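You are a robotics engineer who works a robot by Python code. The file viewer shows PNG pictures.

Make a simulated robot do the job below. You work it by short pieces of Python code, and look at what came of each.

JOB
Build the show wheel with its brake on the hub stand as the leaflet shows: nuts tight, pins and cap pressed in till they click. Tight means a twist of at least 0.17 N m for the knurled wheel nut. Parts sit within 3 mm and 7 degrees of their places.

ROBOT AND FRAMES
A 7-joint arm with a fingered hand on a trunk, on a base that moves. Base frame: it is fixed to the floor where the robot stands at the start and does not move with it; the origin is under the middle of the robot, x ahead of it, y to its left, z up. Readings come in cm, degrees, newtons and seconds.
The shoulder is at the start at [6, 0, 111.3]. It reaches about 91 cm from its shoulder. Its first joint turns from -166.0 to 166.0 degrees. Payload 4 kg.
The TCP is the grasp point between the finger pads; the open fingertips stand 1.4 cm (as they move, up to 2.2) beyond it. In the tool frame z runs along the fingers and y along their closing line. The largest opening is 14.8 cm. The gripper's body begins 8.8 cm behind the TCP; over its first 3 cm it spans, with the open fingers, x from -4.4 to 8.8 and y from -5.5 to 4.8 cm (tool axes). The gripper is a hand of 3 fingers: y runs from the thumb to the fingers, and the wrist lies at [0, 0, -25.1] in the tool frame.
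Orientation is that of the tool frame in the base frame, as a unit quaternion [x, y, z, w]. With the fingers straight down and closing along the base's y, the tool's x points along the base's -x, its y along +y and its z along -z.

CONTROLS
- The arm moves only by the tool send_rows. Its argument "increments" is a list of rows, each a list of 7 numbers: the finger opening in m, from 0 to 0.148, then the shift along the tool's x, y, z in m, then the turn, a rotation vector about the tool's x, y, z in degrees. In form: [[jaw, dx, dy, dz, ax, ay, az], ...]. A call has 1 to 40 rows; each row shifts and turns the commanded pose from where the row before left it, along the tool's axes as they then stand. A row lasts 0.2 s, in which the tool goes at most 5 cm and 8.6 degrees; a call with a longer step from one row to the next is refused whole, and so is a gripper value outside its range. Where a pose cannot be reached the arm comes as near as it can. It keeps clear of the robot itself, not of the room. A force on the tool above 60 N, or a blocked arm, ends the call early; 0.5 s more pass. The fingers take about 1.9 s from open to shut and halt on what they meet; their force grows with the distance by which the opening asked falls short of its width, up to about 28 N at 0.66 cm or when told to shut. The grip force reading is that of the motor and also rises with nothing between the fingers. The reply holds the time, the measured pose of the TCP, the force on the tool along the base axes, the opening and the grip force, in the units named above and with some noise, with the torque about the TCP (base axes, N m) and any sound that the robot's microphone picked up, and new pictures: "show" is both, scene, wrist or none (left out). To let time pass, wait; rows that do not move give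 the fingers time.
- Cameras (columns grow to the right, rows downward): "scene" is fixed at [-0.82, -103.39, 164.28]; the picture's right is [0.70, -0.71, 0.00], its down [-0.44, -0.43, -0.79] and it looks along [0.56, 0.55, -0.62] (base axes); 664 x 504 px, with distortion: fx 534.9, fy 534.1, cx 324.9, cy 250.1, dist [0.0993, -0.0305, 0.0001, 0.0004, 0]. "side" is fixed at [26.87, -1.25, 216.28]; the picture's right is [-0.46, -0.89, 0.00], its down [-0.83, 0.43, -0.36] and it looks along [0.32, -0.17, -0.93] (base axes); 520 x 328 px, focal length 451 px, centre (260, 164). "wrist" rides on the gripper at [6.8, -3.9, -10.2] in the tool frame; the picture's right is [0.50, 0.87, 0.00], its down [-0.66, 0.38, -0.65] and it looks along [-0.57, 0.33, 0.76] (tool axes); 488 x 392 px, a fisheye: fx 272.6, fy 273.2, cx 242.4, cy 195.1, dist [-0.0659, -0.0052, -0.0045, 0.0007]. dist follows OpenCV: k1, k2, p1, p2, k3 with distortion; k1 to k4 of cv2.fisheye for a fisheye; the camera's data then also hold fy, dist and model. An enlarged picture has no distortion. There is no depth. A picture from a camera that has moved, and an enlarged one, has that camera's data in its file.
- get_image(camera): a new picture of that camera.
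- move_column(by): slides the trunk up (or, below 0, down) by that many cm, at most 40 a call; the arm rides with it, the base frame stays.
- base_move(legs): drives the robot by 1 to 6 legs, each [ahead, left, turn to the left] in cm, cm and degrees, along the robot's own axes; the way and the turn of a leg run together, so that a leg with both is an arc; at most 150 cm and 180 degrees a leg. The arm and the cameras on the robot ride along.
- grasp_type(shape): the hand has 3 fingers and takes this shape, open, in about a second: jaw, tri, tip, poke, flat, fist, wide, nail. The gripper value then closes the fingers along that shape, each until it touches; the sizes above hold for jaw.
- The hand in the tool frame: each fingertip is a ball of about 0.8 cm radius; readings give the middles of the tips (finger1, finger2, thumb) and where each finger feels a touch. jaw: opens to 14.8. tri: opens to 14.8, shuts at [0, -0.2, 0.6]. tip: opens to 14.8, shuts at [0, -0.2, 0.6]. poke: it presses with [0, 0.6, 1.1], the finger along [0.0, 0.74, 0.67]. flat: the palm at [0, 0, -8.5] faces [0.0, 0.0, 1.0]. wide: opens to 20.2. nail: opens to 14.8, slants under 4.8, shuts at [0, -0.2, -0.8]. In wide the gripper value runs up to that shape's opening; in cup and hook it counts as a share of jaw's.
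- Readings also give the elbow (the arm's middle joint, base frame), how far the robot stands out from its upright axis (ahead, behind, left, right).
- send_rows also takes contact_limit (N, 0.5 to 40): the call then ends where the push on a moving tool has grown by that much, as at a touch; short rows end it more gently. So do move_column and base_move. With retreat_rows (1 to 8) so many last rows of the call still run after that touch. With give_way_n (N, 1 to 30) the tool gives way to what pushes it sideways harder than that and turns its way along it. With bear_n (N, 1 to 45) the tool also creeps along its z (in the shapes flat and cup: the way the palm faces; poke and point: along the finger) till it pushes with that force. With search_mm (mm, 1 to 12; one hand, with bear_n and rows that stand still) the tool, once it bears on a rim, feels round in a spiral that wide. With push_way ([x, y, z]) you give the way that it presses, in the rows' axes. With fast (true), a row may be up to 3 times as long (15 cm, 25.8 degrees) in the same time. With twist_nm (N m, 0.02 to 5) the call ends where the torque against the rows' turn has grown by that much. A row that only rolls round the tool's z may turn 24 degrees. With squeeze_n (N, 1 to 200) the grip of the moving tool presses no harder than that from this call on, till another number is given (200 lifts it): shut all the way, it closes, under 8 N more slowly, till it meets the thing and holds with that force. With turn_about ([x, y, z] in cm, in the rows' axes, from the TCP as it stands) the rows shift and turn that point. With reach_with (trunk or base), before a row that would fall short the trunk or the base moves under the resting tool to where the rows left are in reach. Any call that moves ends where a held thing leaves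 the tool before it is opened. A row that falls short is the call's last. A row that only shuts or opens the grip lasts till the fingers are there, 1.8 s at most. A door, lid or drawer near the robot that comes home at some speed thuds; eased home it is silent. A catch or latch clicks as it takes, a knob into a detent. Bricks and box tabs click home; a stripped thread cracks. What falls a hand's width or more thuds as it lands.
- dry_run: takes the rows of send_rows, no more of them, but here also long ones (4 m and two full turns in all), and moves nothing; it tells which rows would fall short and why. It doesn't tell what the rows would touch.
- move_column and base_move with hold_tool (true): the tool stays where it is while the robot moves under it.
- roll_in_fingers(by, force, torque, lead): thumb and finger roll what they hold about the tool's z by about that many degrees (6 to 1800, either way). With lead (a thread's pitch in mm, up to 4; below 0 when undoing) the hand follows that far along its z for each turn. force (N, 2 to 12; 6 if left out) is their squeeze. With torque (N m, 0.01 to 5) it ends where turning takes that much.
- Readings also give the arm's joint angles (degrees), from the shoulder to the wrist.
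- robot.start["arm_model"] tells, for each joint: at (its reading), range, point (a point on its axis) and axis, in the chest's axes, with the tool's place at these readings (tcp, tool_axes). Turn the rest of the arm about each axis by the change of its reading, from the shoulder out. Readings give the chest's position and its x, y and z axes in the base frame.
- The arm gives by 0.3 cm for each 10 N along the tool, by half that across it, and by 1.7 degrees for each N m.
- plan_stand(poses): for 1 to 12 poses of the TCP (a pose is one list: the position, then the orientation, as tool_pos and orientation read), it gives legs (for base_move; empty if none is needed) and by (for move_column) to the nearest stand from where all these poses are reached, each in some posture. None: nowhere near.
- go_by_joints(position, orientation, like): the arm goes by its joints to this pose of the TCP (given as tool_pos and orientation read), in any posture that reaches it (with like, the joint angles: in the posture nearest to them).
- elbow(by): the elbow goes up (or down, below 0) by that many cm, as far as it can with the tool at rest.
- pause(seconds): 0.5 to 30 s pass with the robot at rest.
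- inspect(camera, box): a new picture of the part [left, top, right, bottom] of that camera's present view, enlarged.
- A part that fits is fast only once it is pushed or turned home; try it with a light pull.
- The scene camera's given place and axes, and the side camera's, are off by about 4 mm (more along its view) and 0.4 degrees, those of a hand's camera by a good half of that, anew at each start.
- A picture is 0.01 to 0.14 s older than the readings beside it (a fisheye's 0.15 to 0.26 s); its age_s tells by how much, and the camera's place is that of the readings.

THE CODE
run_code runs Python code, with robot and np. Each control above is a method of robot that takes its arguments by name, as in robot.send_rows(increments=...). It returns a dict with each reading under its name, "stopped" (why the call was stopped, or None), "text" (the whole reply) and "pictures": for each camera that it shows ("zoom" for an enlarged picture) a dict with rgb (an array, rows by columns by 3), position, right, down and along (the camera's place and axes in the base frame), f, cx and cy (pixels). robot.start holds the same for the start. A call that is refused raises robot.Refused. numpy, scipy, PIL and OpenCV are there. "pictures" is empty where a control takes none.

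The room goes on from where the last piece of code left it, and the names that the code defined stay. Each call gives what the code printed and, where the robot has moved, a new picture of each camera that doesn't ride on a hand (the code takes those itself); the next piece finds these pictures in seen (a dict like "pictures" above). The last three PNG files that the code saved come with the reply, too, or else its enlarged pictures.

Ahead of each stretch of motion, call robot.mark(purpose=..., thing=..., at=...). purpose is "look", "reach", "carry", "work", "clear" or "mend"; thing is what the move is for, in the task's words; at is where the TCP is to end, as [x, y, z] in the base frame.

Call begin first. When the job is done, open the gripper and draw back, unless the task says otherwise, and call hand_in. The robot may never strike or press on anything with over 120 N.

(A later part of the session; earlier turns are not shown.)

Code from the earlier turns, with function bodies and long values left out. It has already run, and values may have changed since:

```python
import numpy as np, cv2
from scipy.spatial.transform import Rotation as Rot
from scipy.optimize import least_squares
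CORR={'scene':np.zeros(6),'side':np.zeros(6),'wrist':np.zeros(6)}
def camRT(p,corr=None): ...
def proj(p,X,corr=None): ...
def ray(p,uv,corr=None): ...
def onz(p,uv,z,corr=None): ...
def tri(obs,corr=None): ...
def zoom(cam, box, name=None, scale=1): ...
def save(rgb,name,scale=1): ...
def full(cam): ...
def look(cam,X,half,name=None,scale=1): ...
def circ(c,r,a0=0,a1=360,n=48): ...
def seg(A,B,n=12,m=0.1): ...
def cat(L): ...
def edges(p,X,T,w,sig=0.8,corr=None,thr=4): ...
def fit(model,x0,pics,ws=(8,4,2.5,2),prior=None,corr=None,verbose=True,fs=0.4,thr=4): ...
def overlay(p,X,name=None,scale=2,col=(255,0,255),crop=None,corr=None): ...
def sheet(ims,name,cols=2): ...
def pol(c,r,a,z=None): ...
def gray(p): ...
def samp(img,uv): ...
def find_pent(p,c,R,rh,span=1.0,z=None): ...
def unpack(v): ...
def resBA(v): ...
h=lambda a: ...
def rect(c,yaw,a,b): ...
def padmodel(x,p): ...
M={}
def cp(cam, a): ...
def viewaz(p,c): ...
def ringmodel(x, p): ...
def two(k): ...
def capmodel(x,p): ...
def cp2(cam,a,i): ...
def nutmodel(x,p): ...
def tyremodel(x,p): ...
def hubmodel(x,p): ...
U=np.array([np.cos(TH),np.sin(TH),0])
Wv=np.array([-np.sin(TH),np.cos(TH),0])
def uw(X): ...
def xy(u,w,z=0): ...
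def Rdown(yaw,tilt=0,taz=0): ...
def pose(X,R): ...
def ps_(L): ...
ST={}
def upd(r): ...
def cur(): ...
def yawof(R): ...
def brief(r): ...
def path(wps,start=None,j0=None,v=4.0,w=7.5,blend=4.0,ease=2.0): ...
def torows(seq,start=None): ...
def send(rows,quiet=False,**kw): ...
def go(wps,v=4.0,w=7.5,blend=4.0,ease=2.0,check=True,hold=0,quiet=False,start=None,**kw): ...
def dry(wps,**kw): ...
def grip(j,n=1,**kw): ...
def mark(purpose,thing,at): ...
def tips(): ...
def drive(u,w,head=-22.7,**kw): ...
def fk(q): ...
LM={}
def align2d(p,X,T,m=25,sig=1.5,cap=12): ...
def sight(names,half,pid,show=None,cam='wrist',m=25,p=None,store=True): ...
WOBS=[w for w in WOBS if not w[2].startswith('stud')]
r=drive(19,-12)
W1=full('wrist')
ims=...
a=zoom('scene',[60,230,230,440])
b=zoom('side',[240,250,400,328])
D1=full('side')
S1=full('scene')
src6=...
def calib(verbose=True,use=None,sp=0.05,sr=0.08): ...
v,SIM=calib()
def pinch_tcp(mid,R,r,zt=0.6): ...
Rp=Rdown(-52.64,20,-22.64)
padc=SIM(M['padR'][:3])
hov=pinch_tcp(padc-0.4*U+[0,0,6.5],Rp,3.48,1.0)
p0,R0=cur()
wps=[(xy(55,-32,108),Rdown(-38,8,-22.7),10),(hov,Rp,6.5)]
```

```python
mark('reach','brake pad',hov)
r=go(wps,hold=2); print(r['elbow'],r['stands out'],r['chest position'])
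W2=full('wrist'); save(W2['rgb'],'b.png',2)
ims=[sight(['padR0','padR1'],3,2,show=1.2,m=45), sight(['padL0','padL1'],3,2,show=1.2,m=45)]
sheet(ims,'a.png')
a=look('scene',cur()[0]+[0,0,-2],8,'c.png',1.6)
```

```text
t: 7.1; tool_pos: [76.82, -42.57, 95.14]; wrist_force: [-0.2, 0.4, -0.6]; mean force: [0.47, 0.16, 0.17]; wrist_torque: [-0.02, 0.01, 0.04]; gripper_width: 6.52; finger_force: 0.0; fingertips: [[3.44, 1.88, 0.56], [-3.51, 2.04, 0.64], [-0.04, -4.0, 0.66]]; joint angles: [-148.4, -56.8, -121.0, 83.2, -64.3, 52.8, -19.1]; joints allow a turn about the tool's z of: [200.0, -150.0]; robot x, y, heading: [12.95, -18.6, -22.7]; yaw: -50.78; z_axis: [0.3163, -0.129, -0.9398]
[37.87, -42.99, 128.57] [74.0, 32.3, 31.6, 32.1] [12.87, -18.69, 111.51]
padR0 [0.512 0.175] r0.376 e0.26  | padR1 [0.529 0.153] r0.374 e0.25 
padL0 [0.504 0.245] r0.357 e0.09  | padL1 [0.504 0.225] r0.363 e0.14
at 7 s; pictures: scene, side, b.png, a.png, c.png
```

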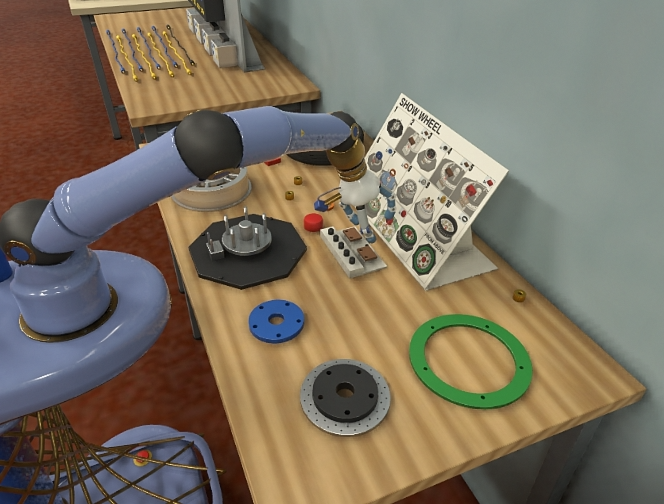

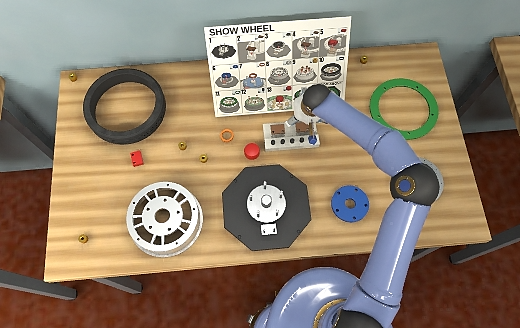

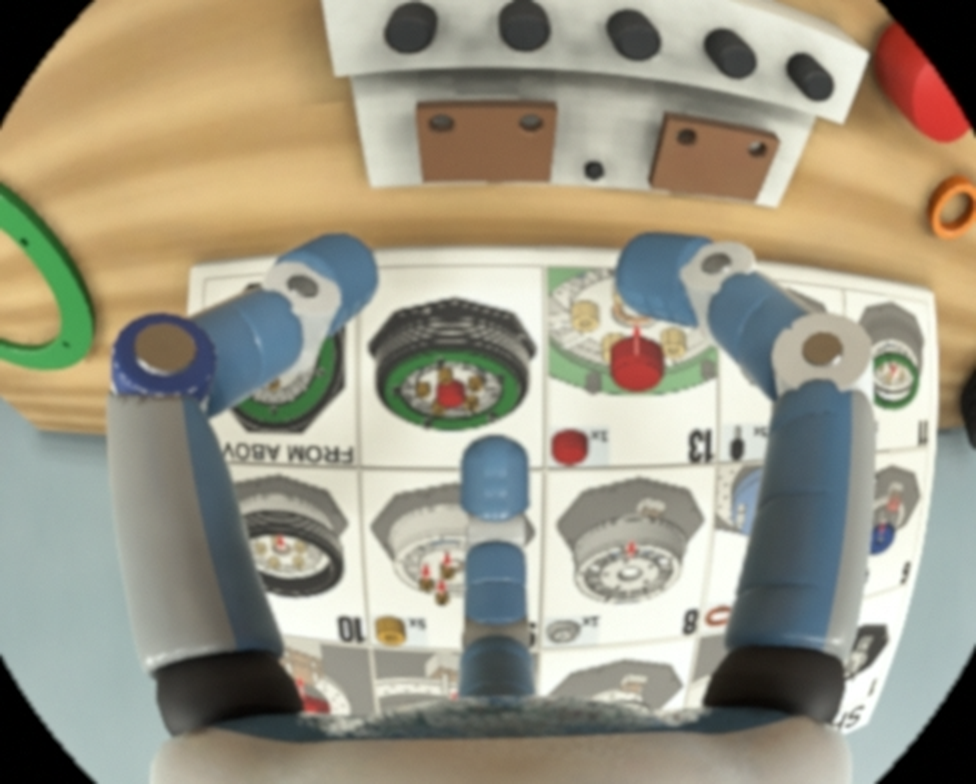

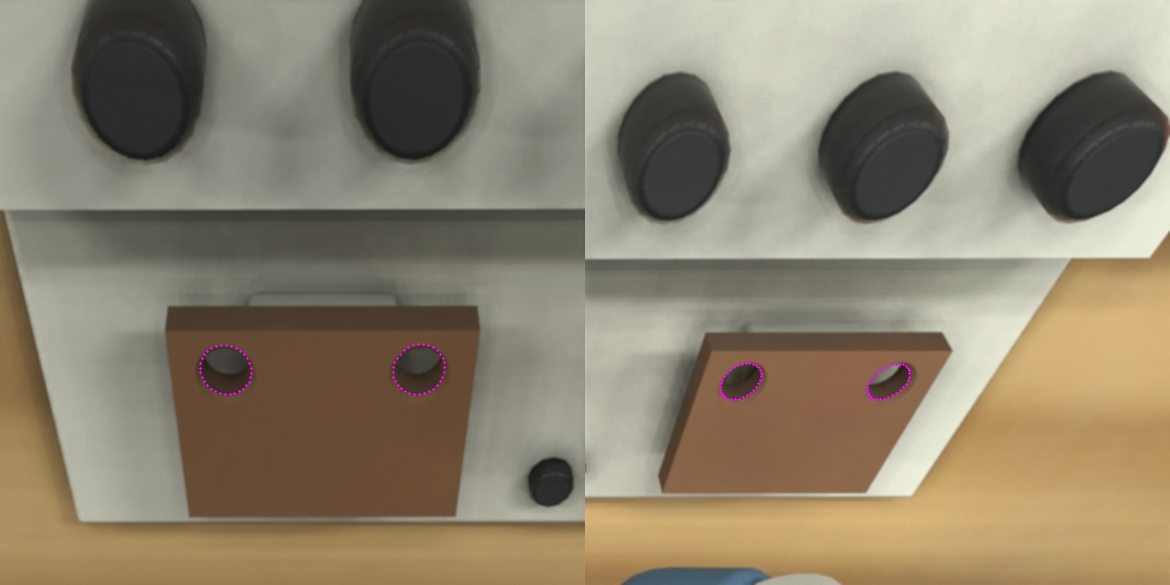

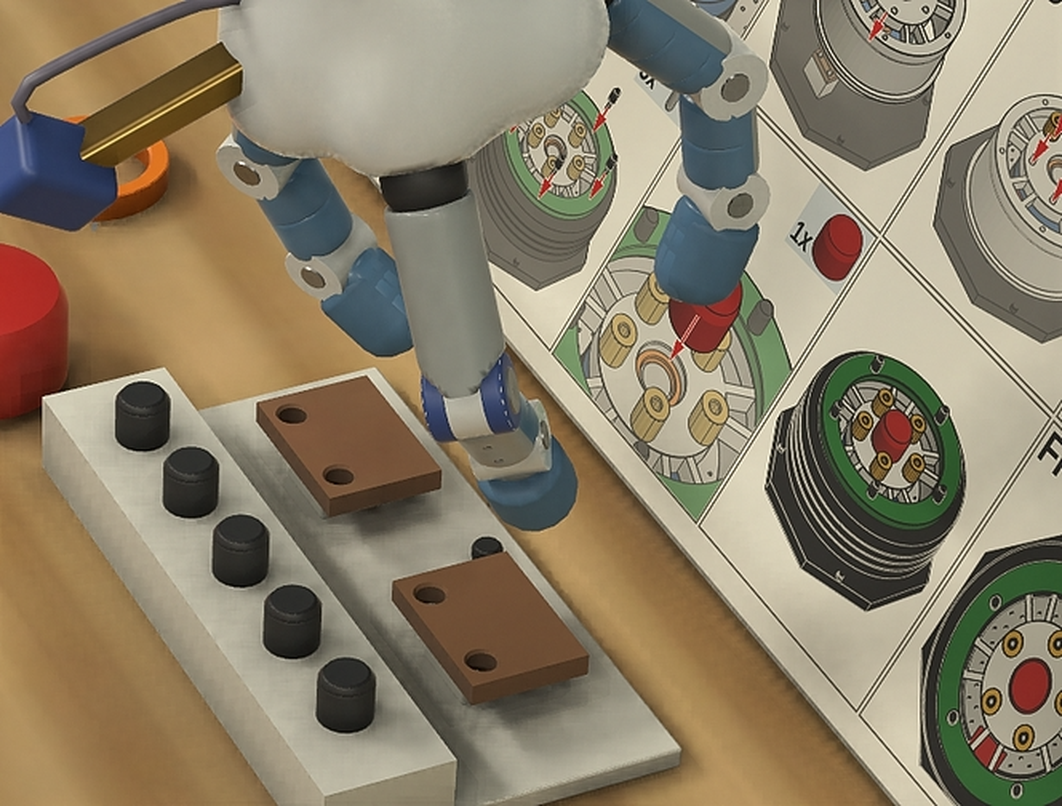

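```python
try: ims=[sight(['green1','green2'],6,2,show=1.2,m=30)]
except Exception as e: print(e)
v,SIM=calib()
def ball(p,c,r=0.8,n=40,corr=None):
    R,t=camRT(p,corr); d=(c-t)/np.linalg.norm(c-t); a=np.cross(d,[0,0,1.]); a/=np.linalg.norm(a); b=np.cross(d,a); an=np.linspace(0,2*np.pi,n,endpoint=False)
    return c+r*(np.cos(an)[:,None]*a+np.sin(an)[:,None]*b)
def INV(X):
    c0=np.array([62,-25,88.]); return c0+Rot.from_rotvec(np.radians(v[3:6])).inv().apply(np.asarray(X)-c0-v[:3])/(1+v[6]/100)
cw={'wrist':v[7:13]}
ims=[]
for t in tips():
    p=look('wrist',t,2.2); ims.append(overlay(p,ball(p,t,corr=cw),scale=1,corr=cw))
for t in tips():
    p=look('scene',t,2); uv=proj(p,INV(t)); ims.append(overlay(p,ball(p,INV(t)),scale=3,crop=(uv[0]-81,uv[1]-81,uv[0]+81,uv[1]+81)))
sheet(ims,'a.png',3)
```

```text
green1 [ 0.647 -0.079] r0.353 e0.08  | green2 [ 0.411 -0.106] r0.365 e1.67 BAD
sim [ 0.213 -0.141  0.205 -0.024  0.063  0.072 -0.335] sd [0.138 0.147 0.204 0.08  0.059 0.08  0.146]
wrist [-0.297 -0.044 -0.134 -0.112 -0.323  0.173] sd [0.125 0.15  0.164 0.079 0.083 0.098]
rms 0.26
pose dev [[ 0.004  0.037  0.014 -0.007 -0.043 -0.015]
 [-0.031 -0.033 -0.007 -0.021 -0.031  0.064]
 [ 0.011 -0.006 -0.012  0.016  0.046 -0.028]]
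at 7 s; pictures: a.png
```

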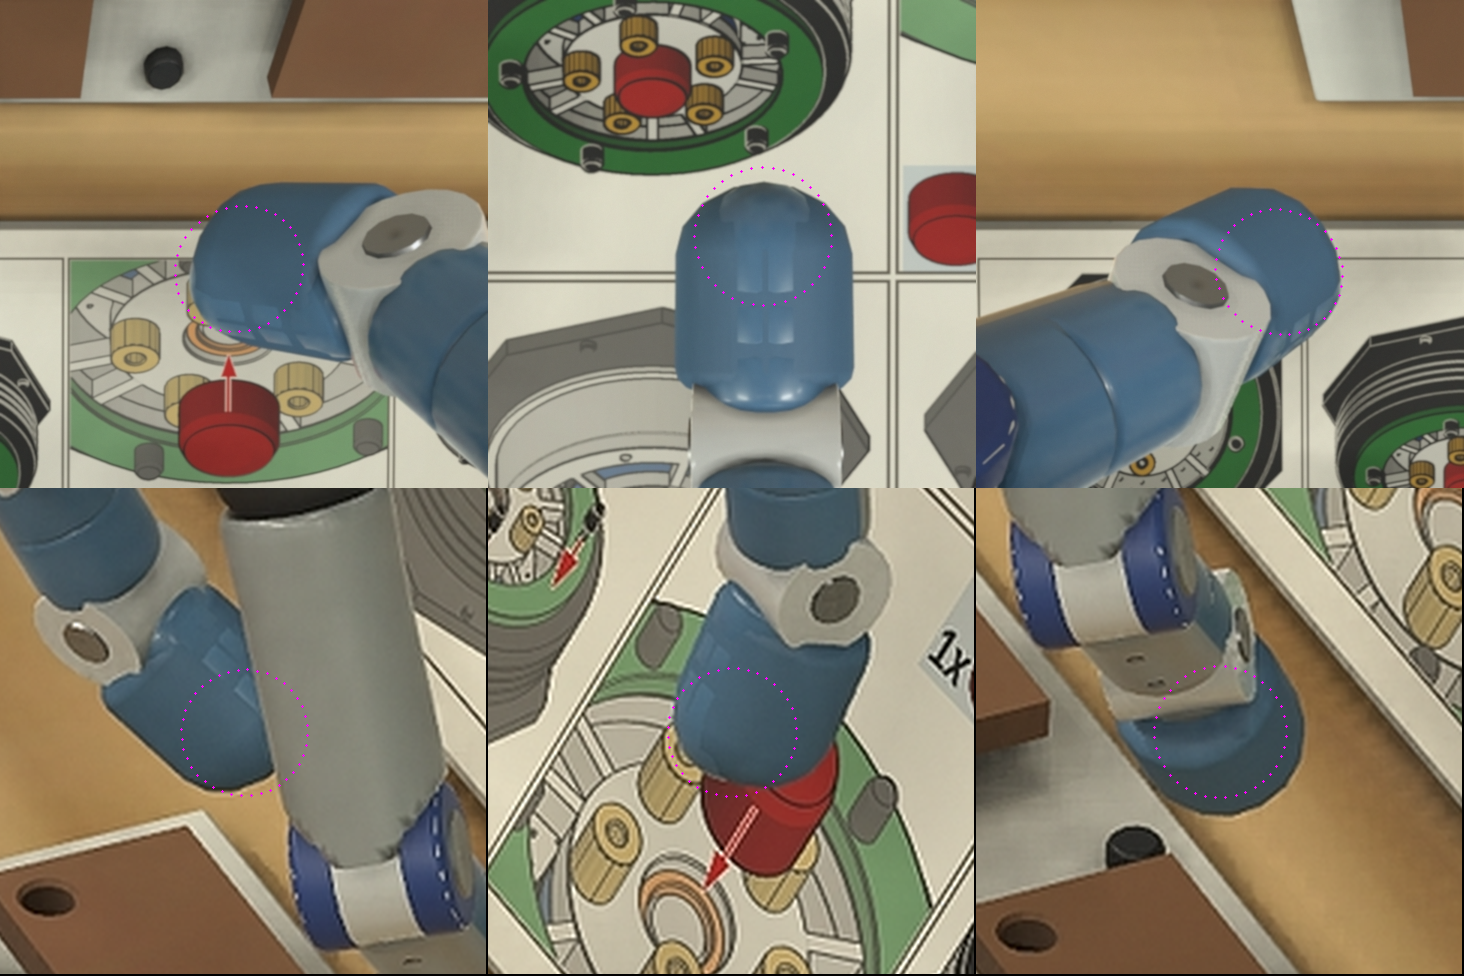

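```python
padc=SIM(M['padR'][:3]); Rp=Rdown(-52.57,20,-22.57)
mid=padc-0.5*U+[0,0,-0.25]
tg=pinch_tcp(mid,Rp,3.48,0.6); print(padc,tg)
mark('reach','brake pad',tg)
r=go([(tg+[0,0,2.5],Rp),(tg,Rp)],v=2.0,hold=2)
W=full('wrist'); save(W['rgb'],'b.png',2)
a=look('scene',padc,4,'c.png',1.6)
print(tips()-mid)
```

```text
[ 76.121 -42.491  87.342] [ 76.98  -42.847  88.251]
t: 8.8; tool_pos: [77.1, -43.01, 88.43]; wrist_force: [-0.3, 0.2, 0.9]; mean force: [-0.27, 0.38, -0.14]; wrist_torque: [0.01, -0.01, 0.01]; gripper_width: 6.52; finger_force: 0.0; fingertips: [[3.44, 1.88, 0.56], [-3.51, 2.04, 0.64], [-0.04, -4.0, 0.66]]; joint angles: [-149.2, -64.2, -122.7, 83.5, -73.2, 49.3, -13.7]; joints allow a turn about the tool's z of: [190.0, -160.0]; robot x, y, heading: [12.95, -18.6, -22.7]; yaw: -51.3; z_axis: [0.3157, -0.1348, -0.9393]
[[ 1.151  3.041  0.106]
 [ 5.162 -2.265  2.13 ]
 [-1.405 -3.296  0.049]]
at 9 s; pictures: scene, side, b.png, c.png
```

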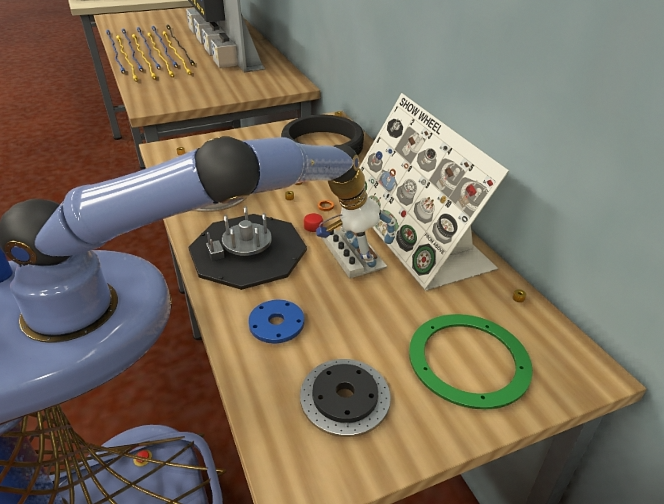

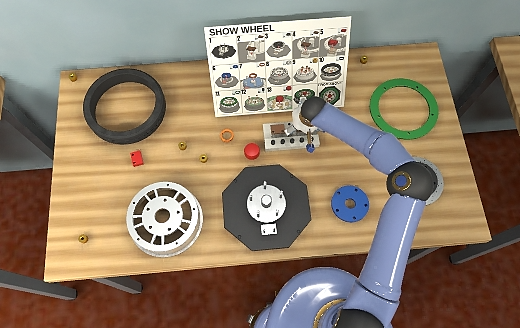

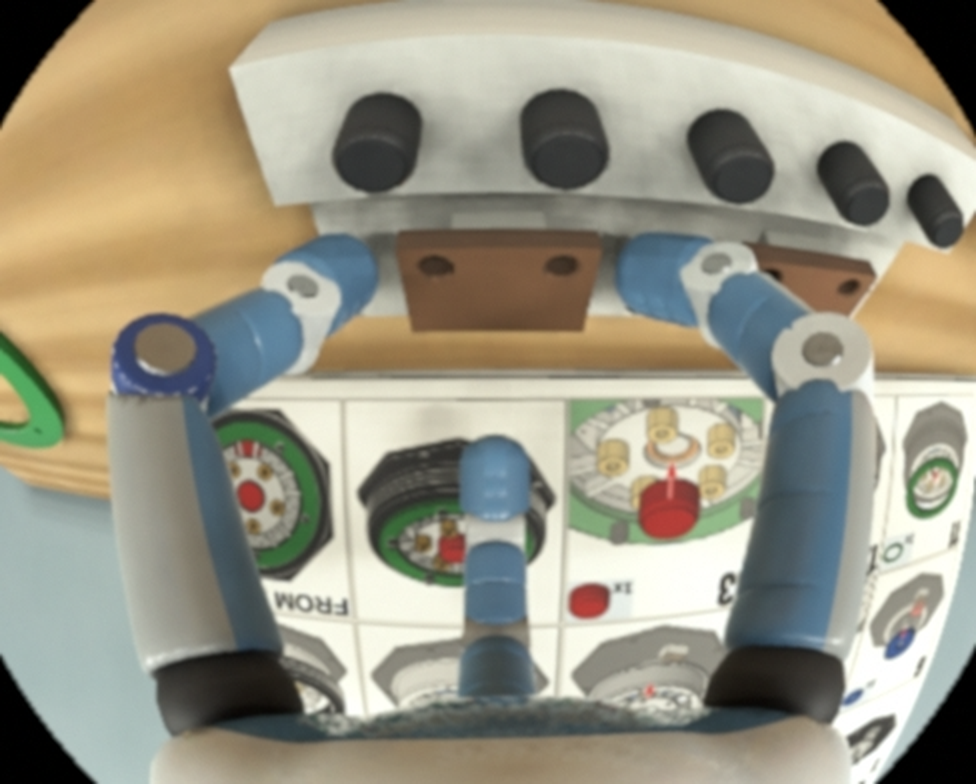

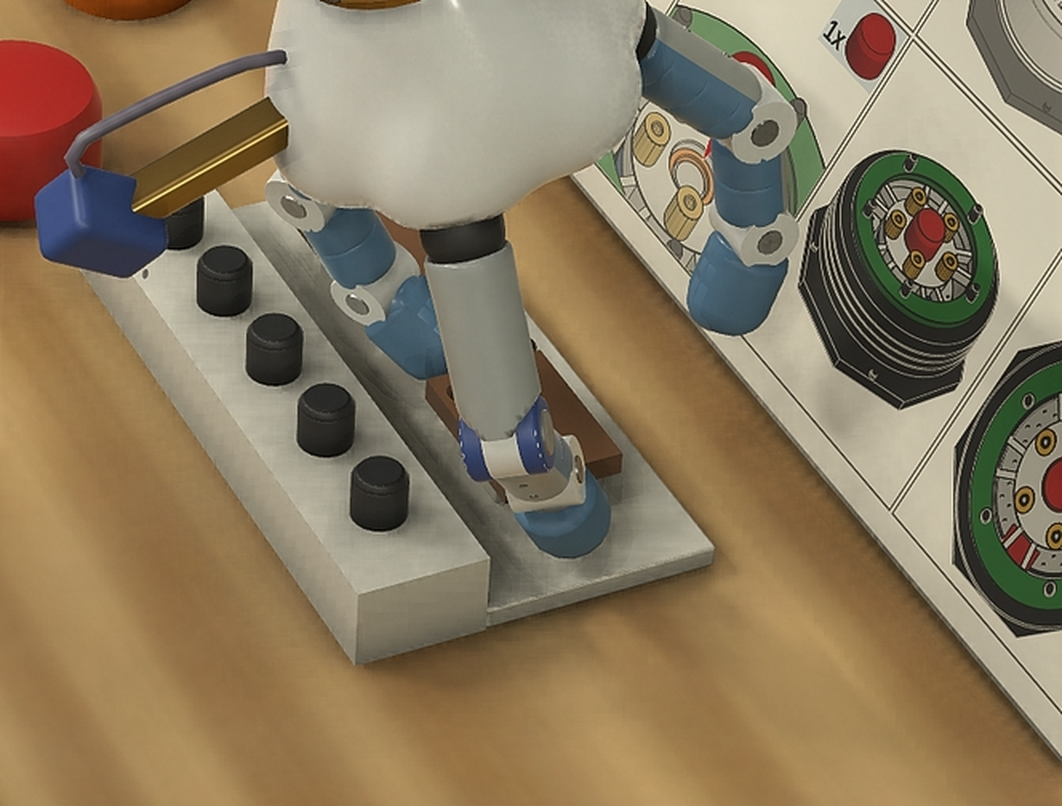

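```python
ims=[sight(['padR0','padR1'],2.5,3,show=1.2,m=70)]
sheet(ims,'a.png')
v,SIM=calib()
padc=SIM(M['padR'][:3]); print(padc,[np.r_[uw(t-padc),(t-padc)[2]].round(2) for t in tips()])
```

```text
padR0 [0.541 0.235] r0.358 e0.12  | padR1 [0.561 0.22 ] r0.358 e0.12 
sim [ 0.244 -0.11   0.16  -0.018  0.075  0.078 -0.282] sd [0.134 0.142 0.199 0.08  0.056 0.079 0.14 ]
wrist [-0.292 -0.04  -0.114 -0.103 -0.316  0.175] sd [0.123 0.15  0.162 0.076 0.082 0.097]
rms 0.27
pose dev [[ 0.005  0.036  0.015 -0.007 -0.039 -0.014]
 [-0.033 -0.037 -0.008 -0.016 -0.032  0.062]
 [ 0.035 -0.028  0.006  0.024  0.055 -0.025]
 [-0.022  0.026 -0.018 -0.011 -0.011 -0.003]]
[ 76.161 -42.468  87.293] [array([-0.64,  3.21, -0.09]), array([ 5.11, -0.13,  1.93]), array([-0.55, -3.62, -0.15])]
at 9 s; pictures: a.png
```

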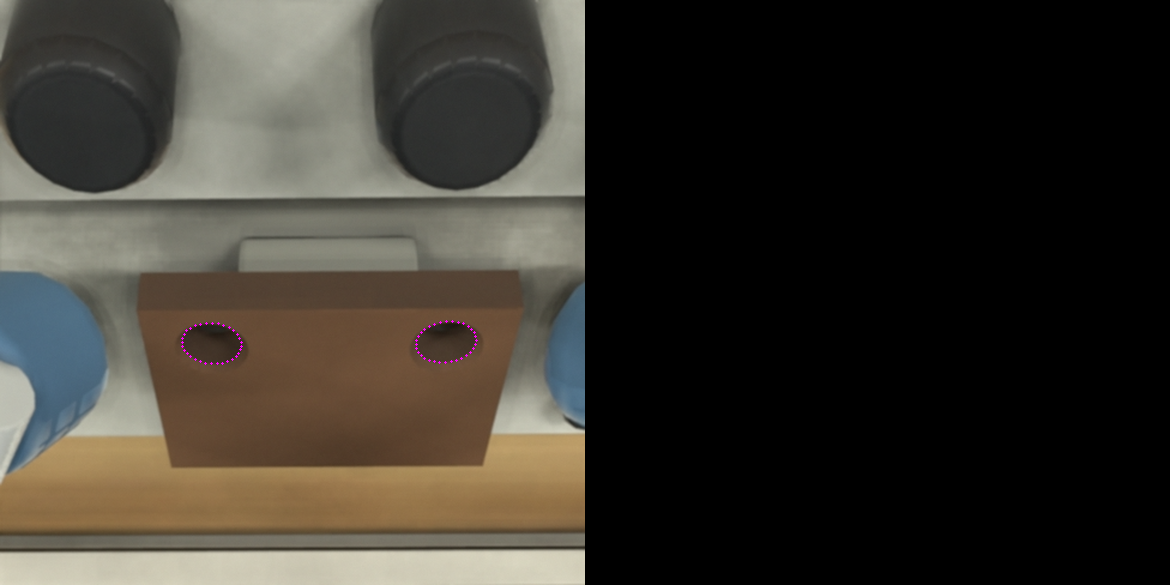

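```python
p0,R0=cur()
mark('reach','brake pad',p0)
rows=torows([(p0+0.1*Wv-0.1*U+[0,0,-0.13],R0,6.5)])+[[0.047,0,0,0,0,0,0]]*3
r=send(rows,squeeze_n=15); print(r['text'])
W=full('wrist'); save(W['rgb'],'b.png',2)
a=look('scene',padc,4,'c.png',1.6)
```

```text
t: 10.9; tool_pos: [77.03, -42.81, 88.22]; wrist_force: [0.8, 0.7, -0.1]; mean force: [-0.18, 0.14, 0.02]; wrist_torque: [-0.01, 0.01, -0.01]; gripper_width: 4.7; finger_force: 1.7; fingertips: [[2.89, 1.66, 0.56], [-2.44, 1.23, 0.35], [-0.03, -3.11, 0.61]]; touch: [[2.69, 1.2, 0.7], None, [0.32, -2.62, 0.68]]; joint angles: [-149.3, -64.2, -122.8, 83.9, -73.5, 49.1, -13.2]; joints allow a turn about the tool's z of: [190.0, -160.0]; robot x, y, heading: [12.95, -18.6, -22.7]; yaw: -51.3; z_axis: [0.3157, -0.1348, -0.9393]
t: 10.9
tool_pos: [77.03, -42.81, 88.22]
orientation: [0.438, 0.882, 0.01, 0.174]
wrist_force: [0.8, 0.7, -0.1]
mean force: [-0.18, 0.14, 0.02]
wrist_torque: [-0.01, 0.01, -0.01]
gripper_width: 4.7
finger_force: 1.7
shape: jaw
fingertips: [[2.89, 1.66, 0.56], [-2.44, 1.23, 0.35], [-0.03, -3.11, 0.61]]
touch: [[2.69, 1.2, 0.7], -, [0.32, -2.62, 0.68]]
joint angles: [-149.3, -64.2, -122.8, 83.9, -73.5, 49.1, -13.2]
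elbow: [39.27, -44.12, 124.24]
joints allow a turn about the tool's z of: [190.0, -160.0]
trunk travel left (down, up): [-54.8, 4.2]
robot x, y, heading: [12.95, -18.6, -22.7]
stands out: [73.7, 32.3, 31.6, 32.1]
chest position: [12.87, -18.69, 111.49]
chest axes: [[0.9223, -0.3864, -0.0001], [0.3864, 0.9223, 0.0], [0.0001, 0.0, 1.0]]
at 11 s; pictures: scene, side, b.png, c.png
```

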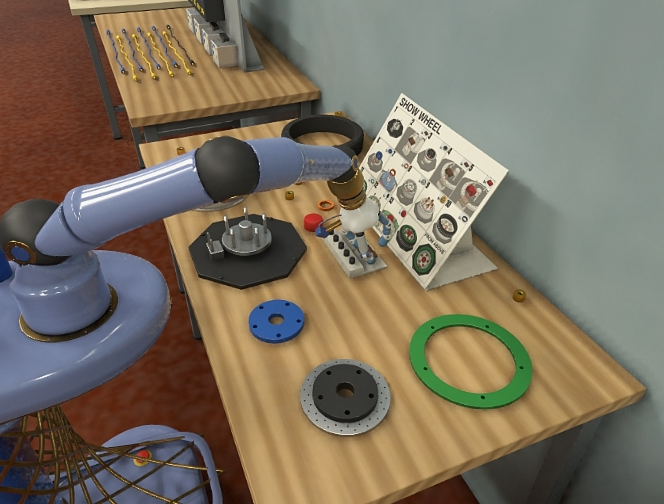

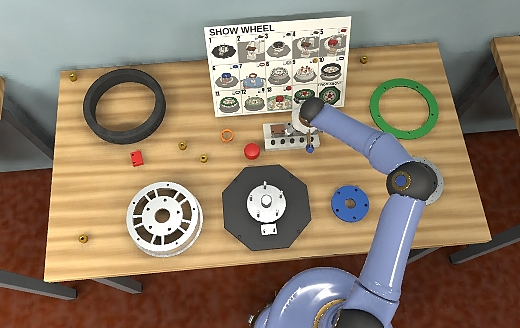

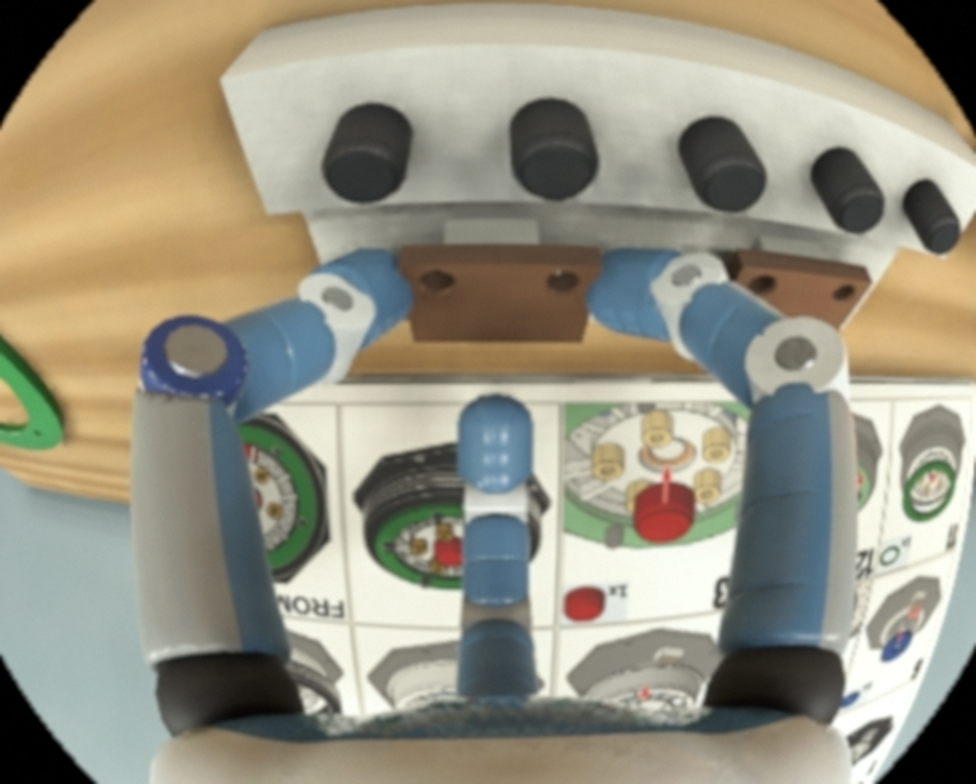

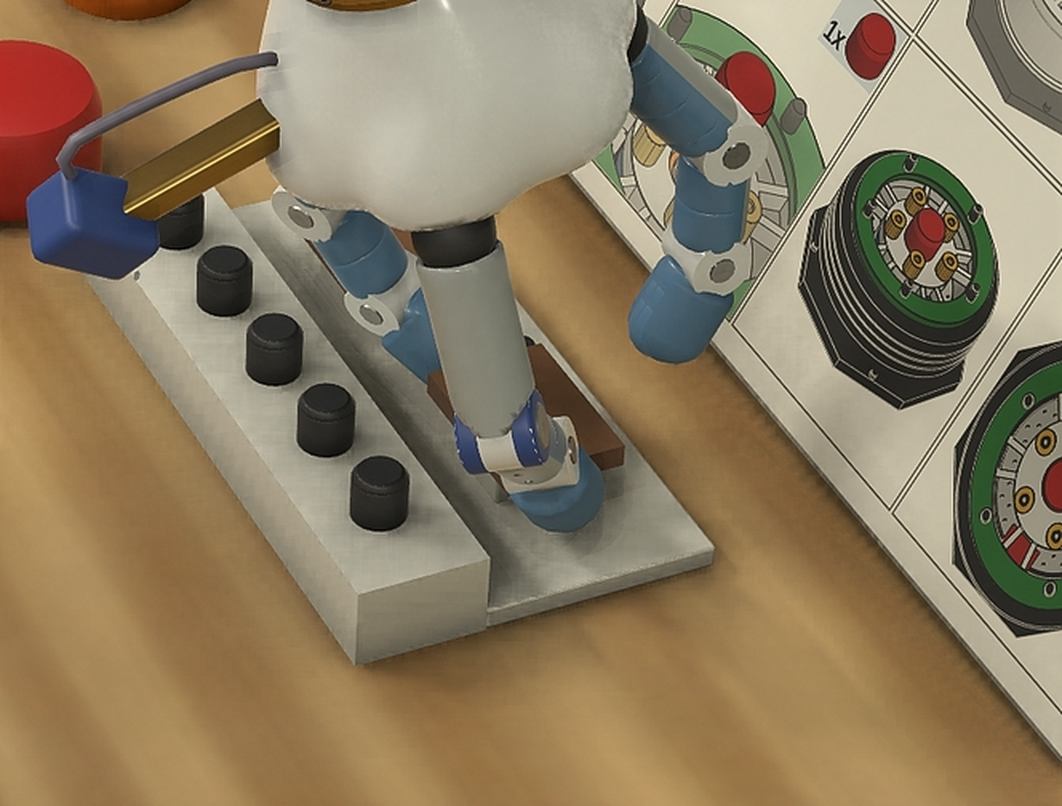

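```python
r=grip(4.2,2)
W=full('wrist'); save(W['rgb'],'b.png',2)
```

```text
t: 12.0; tool_pos: [77.03, -42.81, 88.21]; wrist_force: [-0.4, 0.0, -0.2]; mean force: [0.08, -0.11, 0.07]; wrist_torque: [0.0, -0.01, -0.02]; gripper_width: 4.25; finger_force: 2.9; fingertips: [[2.7, 1.81, 0.59], [-1.64, 0.92, 0.24], [0.06, -3.0, 0.65]]; touch: [[2.32, 1.28, 0.63], None, [0.28, -2.49, 0.59]]; joint angles: [-149.3, -64.2, -122.8, 83.9, -73.5, 49.1, -13.2]; joints allow a turn about the tool's z of: [190.0, -160.0]; robot x, y, heading: [12.95, -18.6, -22.7]; yaw: -51.3; z_axis: [0.3157, -0.1348, -0.9393]
at 12 s; pictures: scene, side, b.png
```

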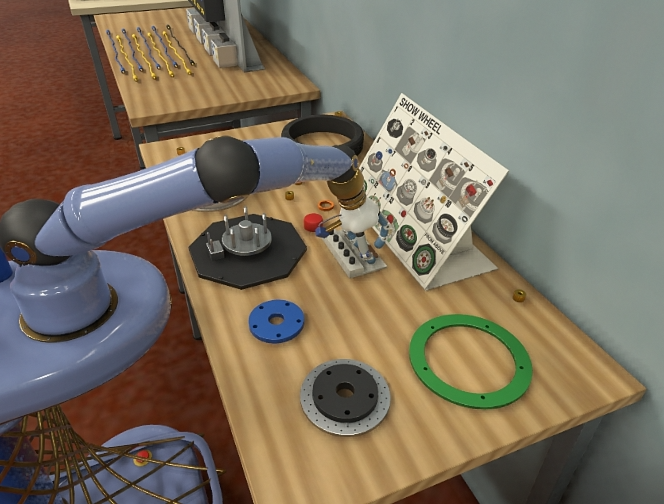

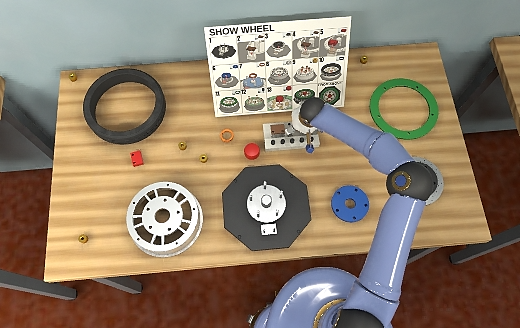

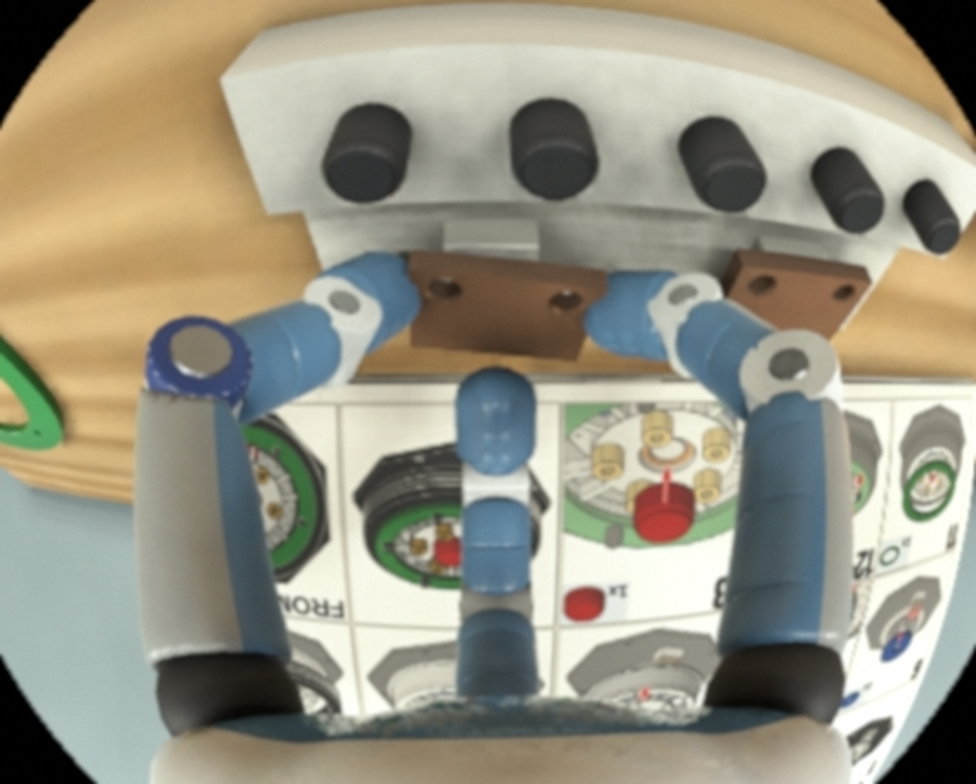

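```python
p0,R0=cur()
mark('carry','brake pad',p0+[0,0,7])
r=go([(p0+[0,0,7],R0)],v=1.5,hold=1)
W=full('wrist'); save(W['rgb'],'b.png',2)
c=(tips()[0]+tips()[2])/2+0.4*U
pw=look('wrist',c,3.0,'a.png',2); pc=look('scene',c,4,'c.png',1.6); pd=look('side',c,4)
```

```text
t: 14.1; tool_pos: [77.02, -42.64, 95.33]; wrist_force: [0.4, -0.8, 0.6]; wrist_torque: [0.0, 0.01, 0.02]; gripper_width: 4.23; finger_force: 4.2; fingertips: [[2.7, 1.81, 0.59], [-1.64, 0.92, 0.24], [0.06, -3.0, 0.65]]; touch: [[2.46, 1.37, 0.62], None, [0.27, -2.49, 0.59]]; joint angles: [-147.2, -59.0, -117.2, 82.6, -67.8, 55.6, -17.6]; joints allow a turn about the tool's z of: [200.0, -150.0]; robot x, y, heading: [12.95, -18.6, -22.7]; yaw: -51.3; z_axis: [0.3157, -0.1348, -0.9393]
at 14 s; pictures: scene, side, b.png, a.png, c.png
```

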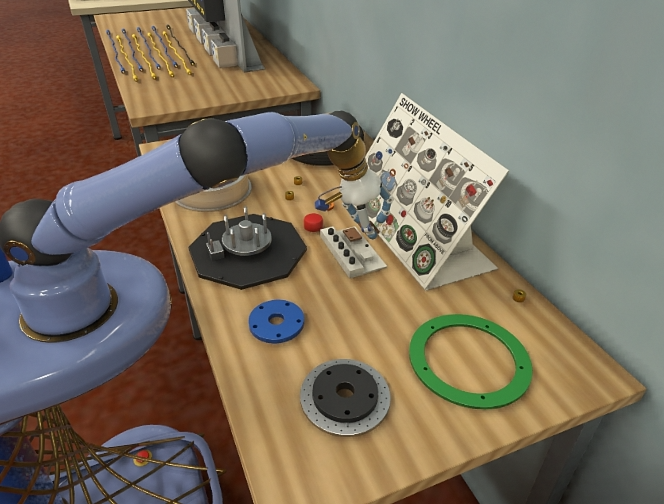

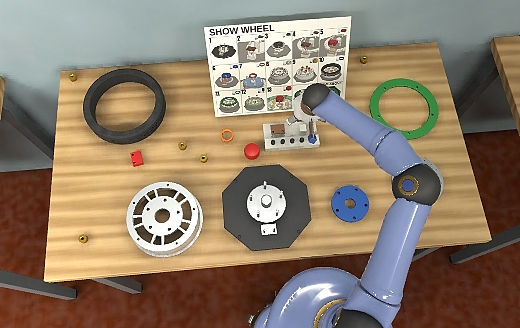

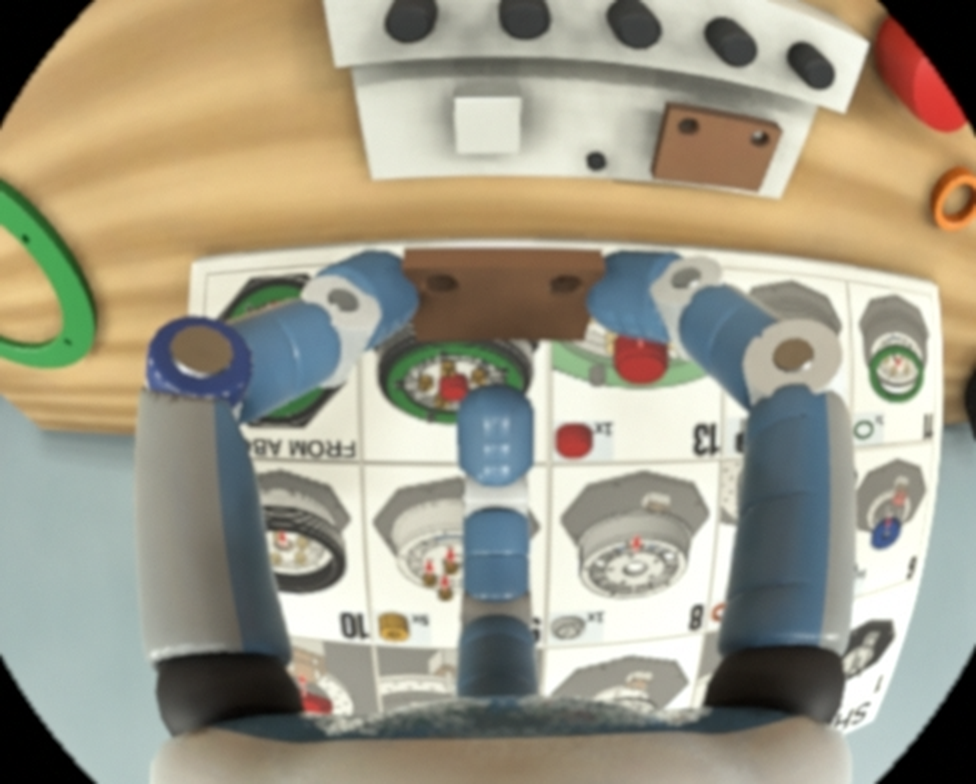

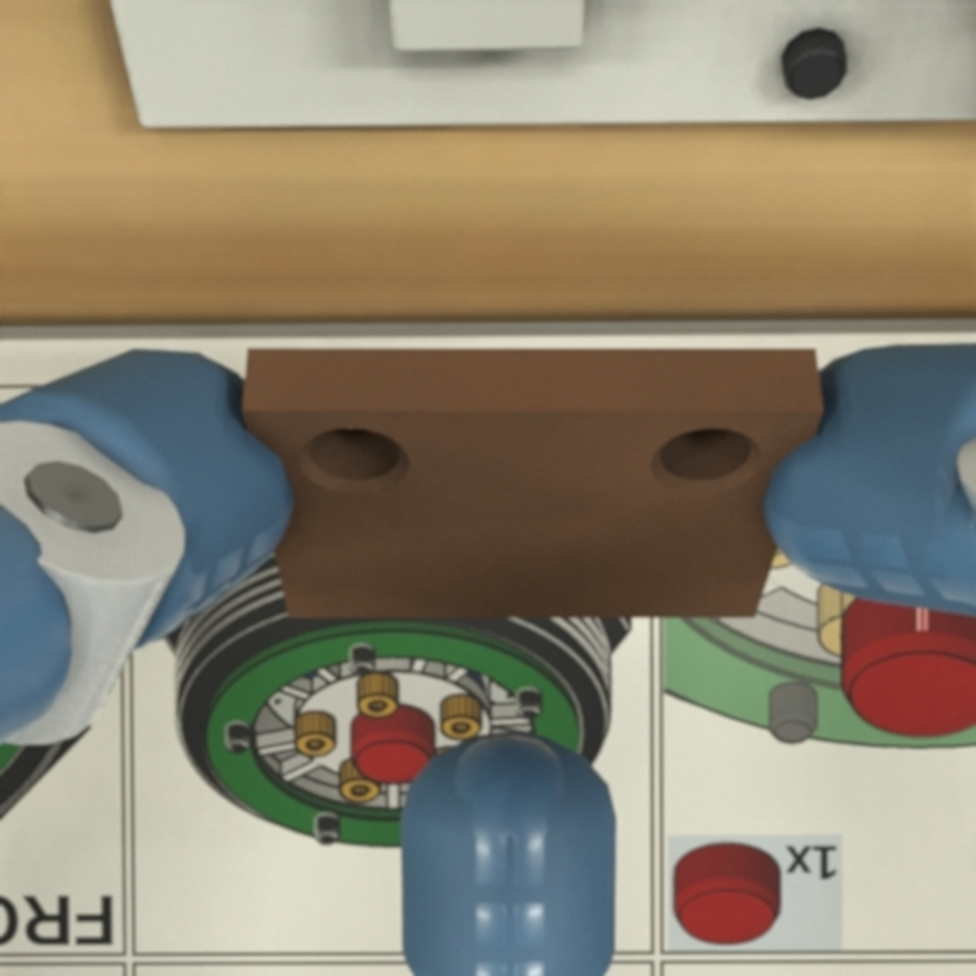

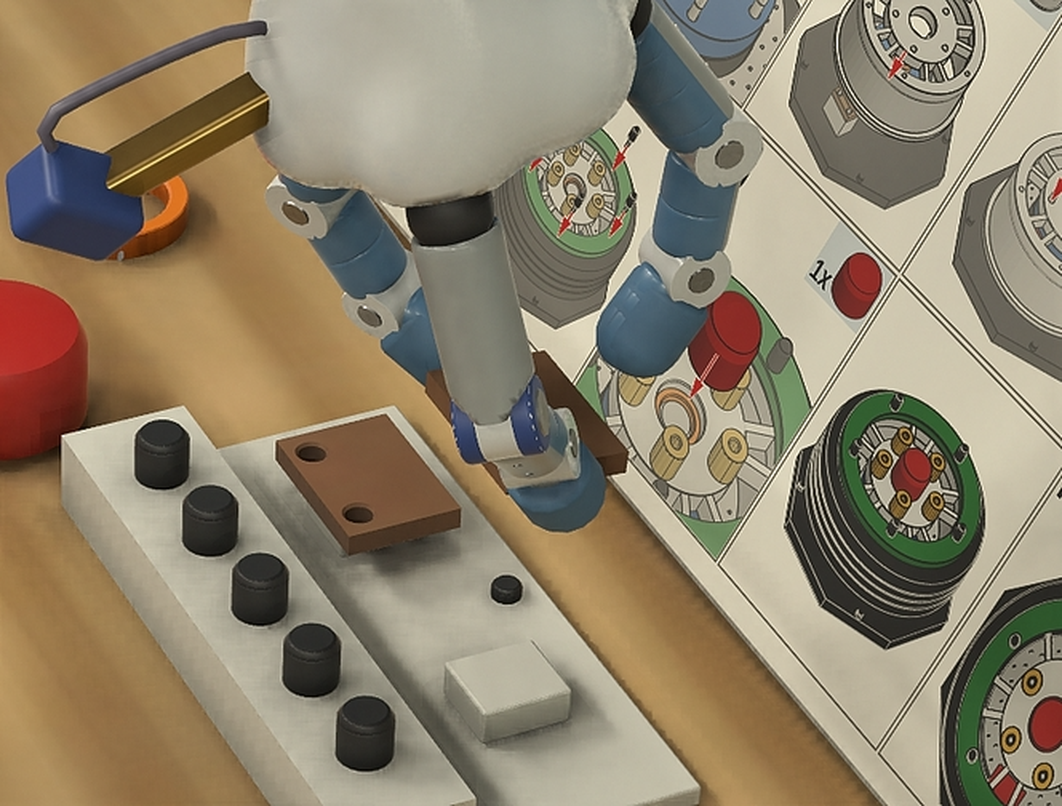

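```python
src7=r'''
SV=np.zeros(7); C00=np.array([62,-25,88.])
def SIM(X): return C00+SV[:3]+(1+SV[6]/100)*Rot.from_rotvec(np.radians(SV[3:6])).apply(np.asarray(X,float)-C00)
def camRT(p,corr=None):
    R=np.array([p['right'],p['down'],p['along']],float).T
    u,s,vt=np.linalg.svd(R); R=u@vt
    c=(corr or CORR)[p['cam']]
    R,t=R@Rot.from_rotvec(np.radians(c[3:6])).as_matrix(), np.array(p['position'],float)+R@c[:3]
    if p['cam']!='wrist': return Rot.from_rotvec(np.radians(SV[3:6])).as_matrix()@R, SIM(t)
    return R,t
def recal(**kw):
    v,_=calib(**kw); SV[:]=v[:7]; CORR['wrist']=v[7:13].copy()
def sight(names,half,pid,show=None,cam='wrist',m=25,p=None,store=True):
    L={n:(SIM(LM[n][0]),LM[n][1]) for n in names}
    C=np.array([L[n][0] for n in names]); p=p or look(cam,C.mean(0),half)
    x,sc=align2d(p,*cat([circ(*L[n],n=24) for n in names]),m=m)
    out=[]; txt=[]
    for n in names:
        c,r=L[n]; y=fit(lambda y,p:circ([y[0],y[1],c[2]],y[2],n=32),[c[0]+x[0],c[1]+x[1],r],[p],ws=(4,3,2.5),verbose=False,prior=[1,1,0.03],thr=2)
        e,nn,ok=fit.E[0]; X=circ([y[0],y[1],c[2]],y[2],n=32)[0]; res=np.abs(((proj(p,X)-e)*nn).sum(1))
        good=ok.sum()>=24 and np.median(res)<0.5 and abs(y[2]-r)<0.06
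        txt.append(f'{n} {(y[:2]-c[:2]).round(3)} r{y[2]:.3f} e{np.median(res):.2f} {"" if good else "BAD"}')
        if good:
            out.append(X)
            if store: WOBS.append((pid,p,n,proj(p,np.array([y[0],y[1],c[2]]))))
    print(' | '.join(txt))
    if show: return overlay(p,np.concatenate(out) if out else None,scale=show)
def RX(x):   # x = centre(3), yaw, tilt about x, tilt about y (base axes, degrees)
    return Rot.from_rotvec(np.radians([x[4],x[5],0]))*Rot.from_euler('z',x[3],degrees=True)
def placed(x,XT):
    R=RX(x); return R.apply(XT[0])+np.asarray(x[:3]), R.apply(XT[1])
def tiltuw(x):  # rise toward +u and +w, degrees
    n=RX(x).apply([0,0,1]); return np.degrees([-n@U,-n@Wv]).round(2)
'''
open('/workdir/lib7.py','w').write(src7); exec(src7); recal(verbose=False)
PA,PB,PT=1.55,2.21,0.6
def padlocal(cam,t=PT,a=PA,b=PB):
    if cam=='wrist':
        return cat([seg([-a,-b,0],[-a,b,0],20,.05),seg([-a,-b,-t],[-a,b,-t],20,.05),seg([a,-b,0],[a,b,0],20,.05),seg([-a,-b,0],[-a,-b,-t],5),seg([-a,b,0],[-a,b,-t],5),seg([a,-b,0],[0.4*a,-b,0],6),seg([a,b,0],[0.4*a,b,0],6)])
    return cat([seg([a,-b,0],[a,b,0],20,.05),seg([a,-b,0],[a,-b,-t],5),seg([a,-b,-t],[0.5*a,-b,-t],6),seg([a,b,0],[0.5*a,b,0],6),seg([-a,b,0],[-a,0.5*b,0],6),seg([-a,b,-t],[-a,0.5*b,-t],6)])
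K=[h((243,411)),h((823,411)),h((248,350)),h((815,350)),h((288,617)),h((757,615))]; KL=np.array([[-PA,-PB,0],[-PA,PB,0],[-PA,-PB,-PT],[-PA,PB,-PT],[PA,-PB,0],[PA,PB,0]])
s=least_squares(lambda x:(proj(pw,RX(x).apply(KL)+x[:3])-np.array(K)).ravel(),[*c,-22.6,0,0]); print(s.x,s.fun.round(1))
xp=fit(lambda x,p:placed(x,padlocal(p['cam'])),s.x,[pw],ws=(4,3,2),thr=2); print(tiltuw(xp))
sheet([overlay(pw,placed(xp,padlocal('wrist'))[0],scale=1.5),overlay(pc,placed(xp,padlocal('scene'))[0],scale=3,crop=(220,160,470,400))],'a.png')
p0,R0=cur(); held=(R0.inv().apply(xp[:3]-p0),R0.inv()*RX(xp)); print(held[0])
pinL,pinR=SIM([51.363,-15.438,91.671]),SIM([50.268,-18.041,91.655]); print(pinL,pinR,np.linalg.norm(pinL-pinR))
```

```text
[ 76.479 -42.245  94.198 -23.144   1.652   3.937] [-0.2  0.5  0.1  0.1 -0.1 -0.3  0.3 -0.6  0.8 -0.2 -0.9  0.5]
[ 76.479 -42.251  94.196 -23.286   1.444   3.57 ] [('wrist', 81, 82, 0.11)]
[-3.85 -0.05]
[ 0.941 -0.37   0.842]
[ 51.629 -15.588  91.831] [ 50.54  -18.185  91.818] 2.816034221627393
at 14 s; pictures: a.png
```

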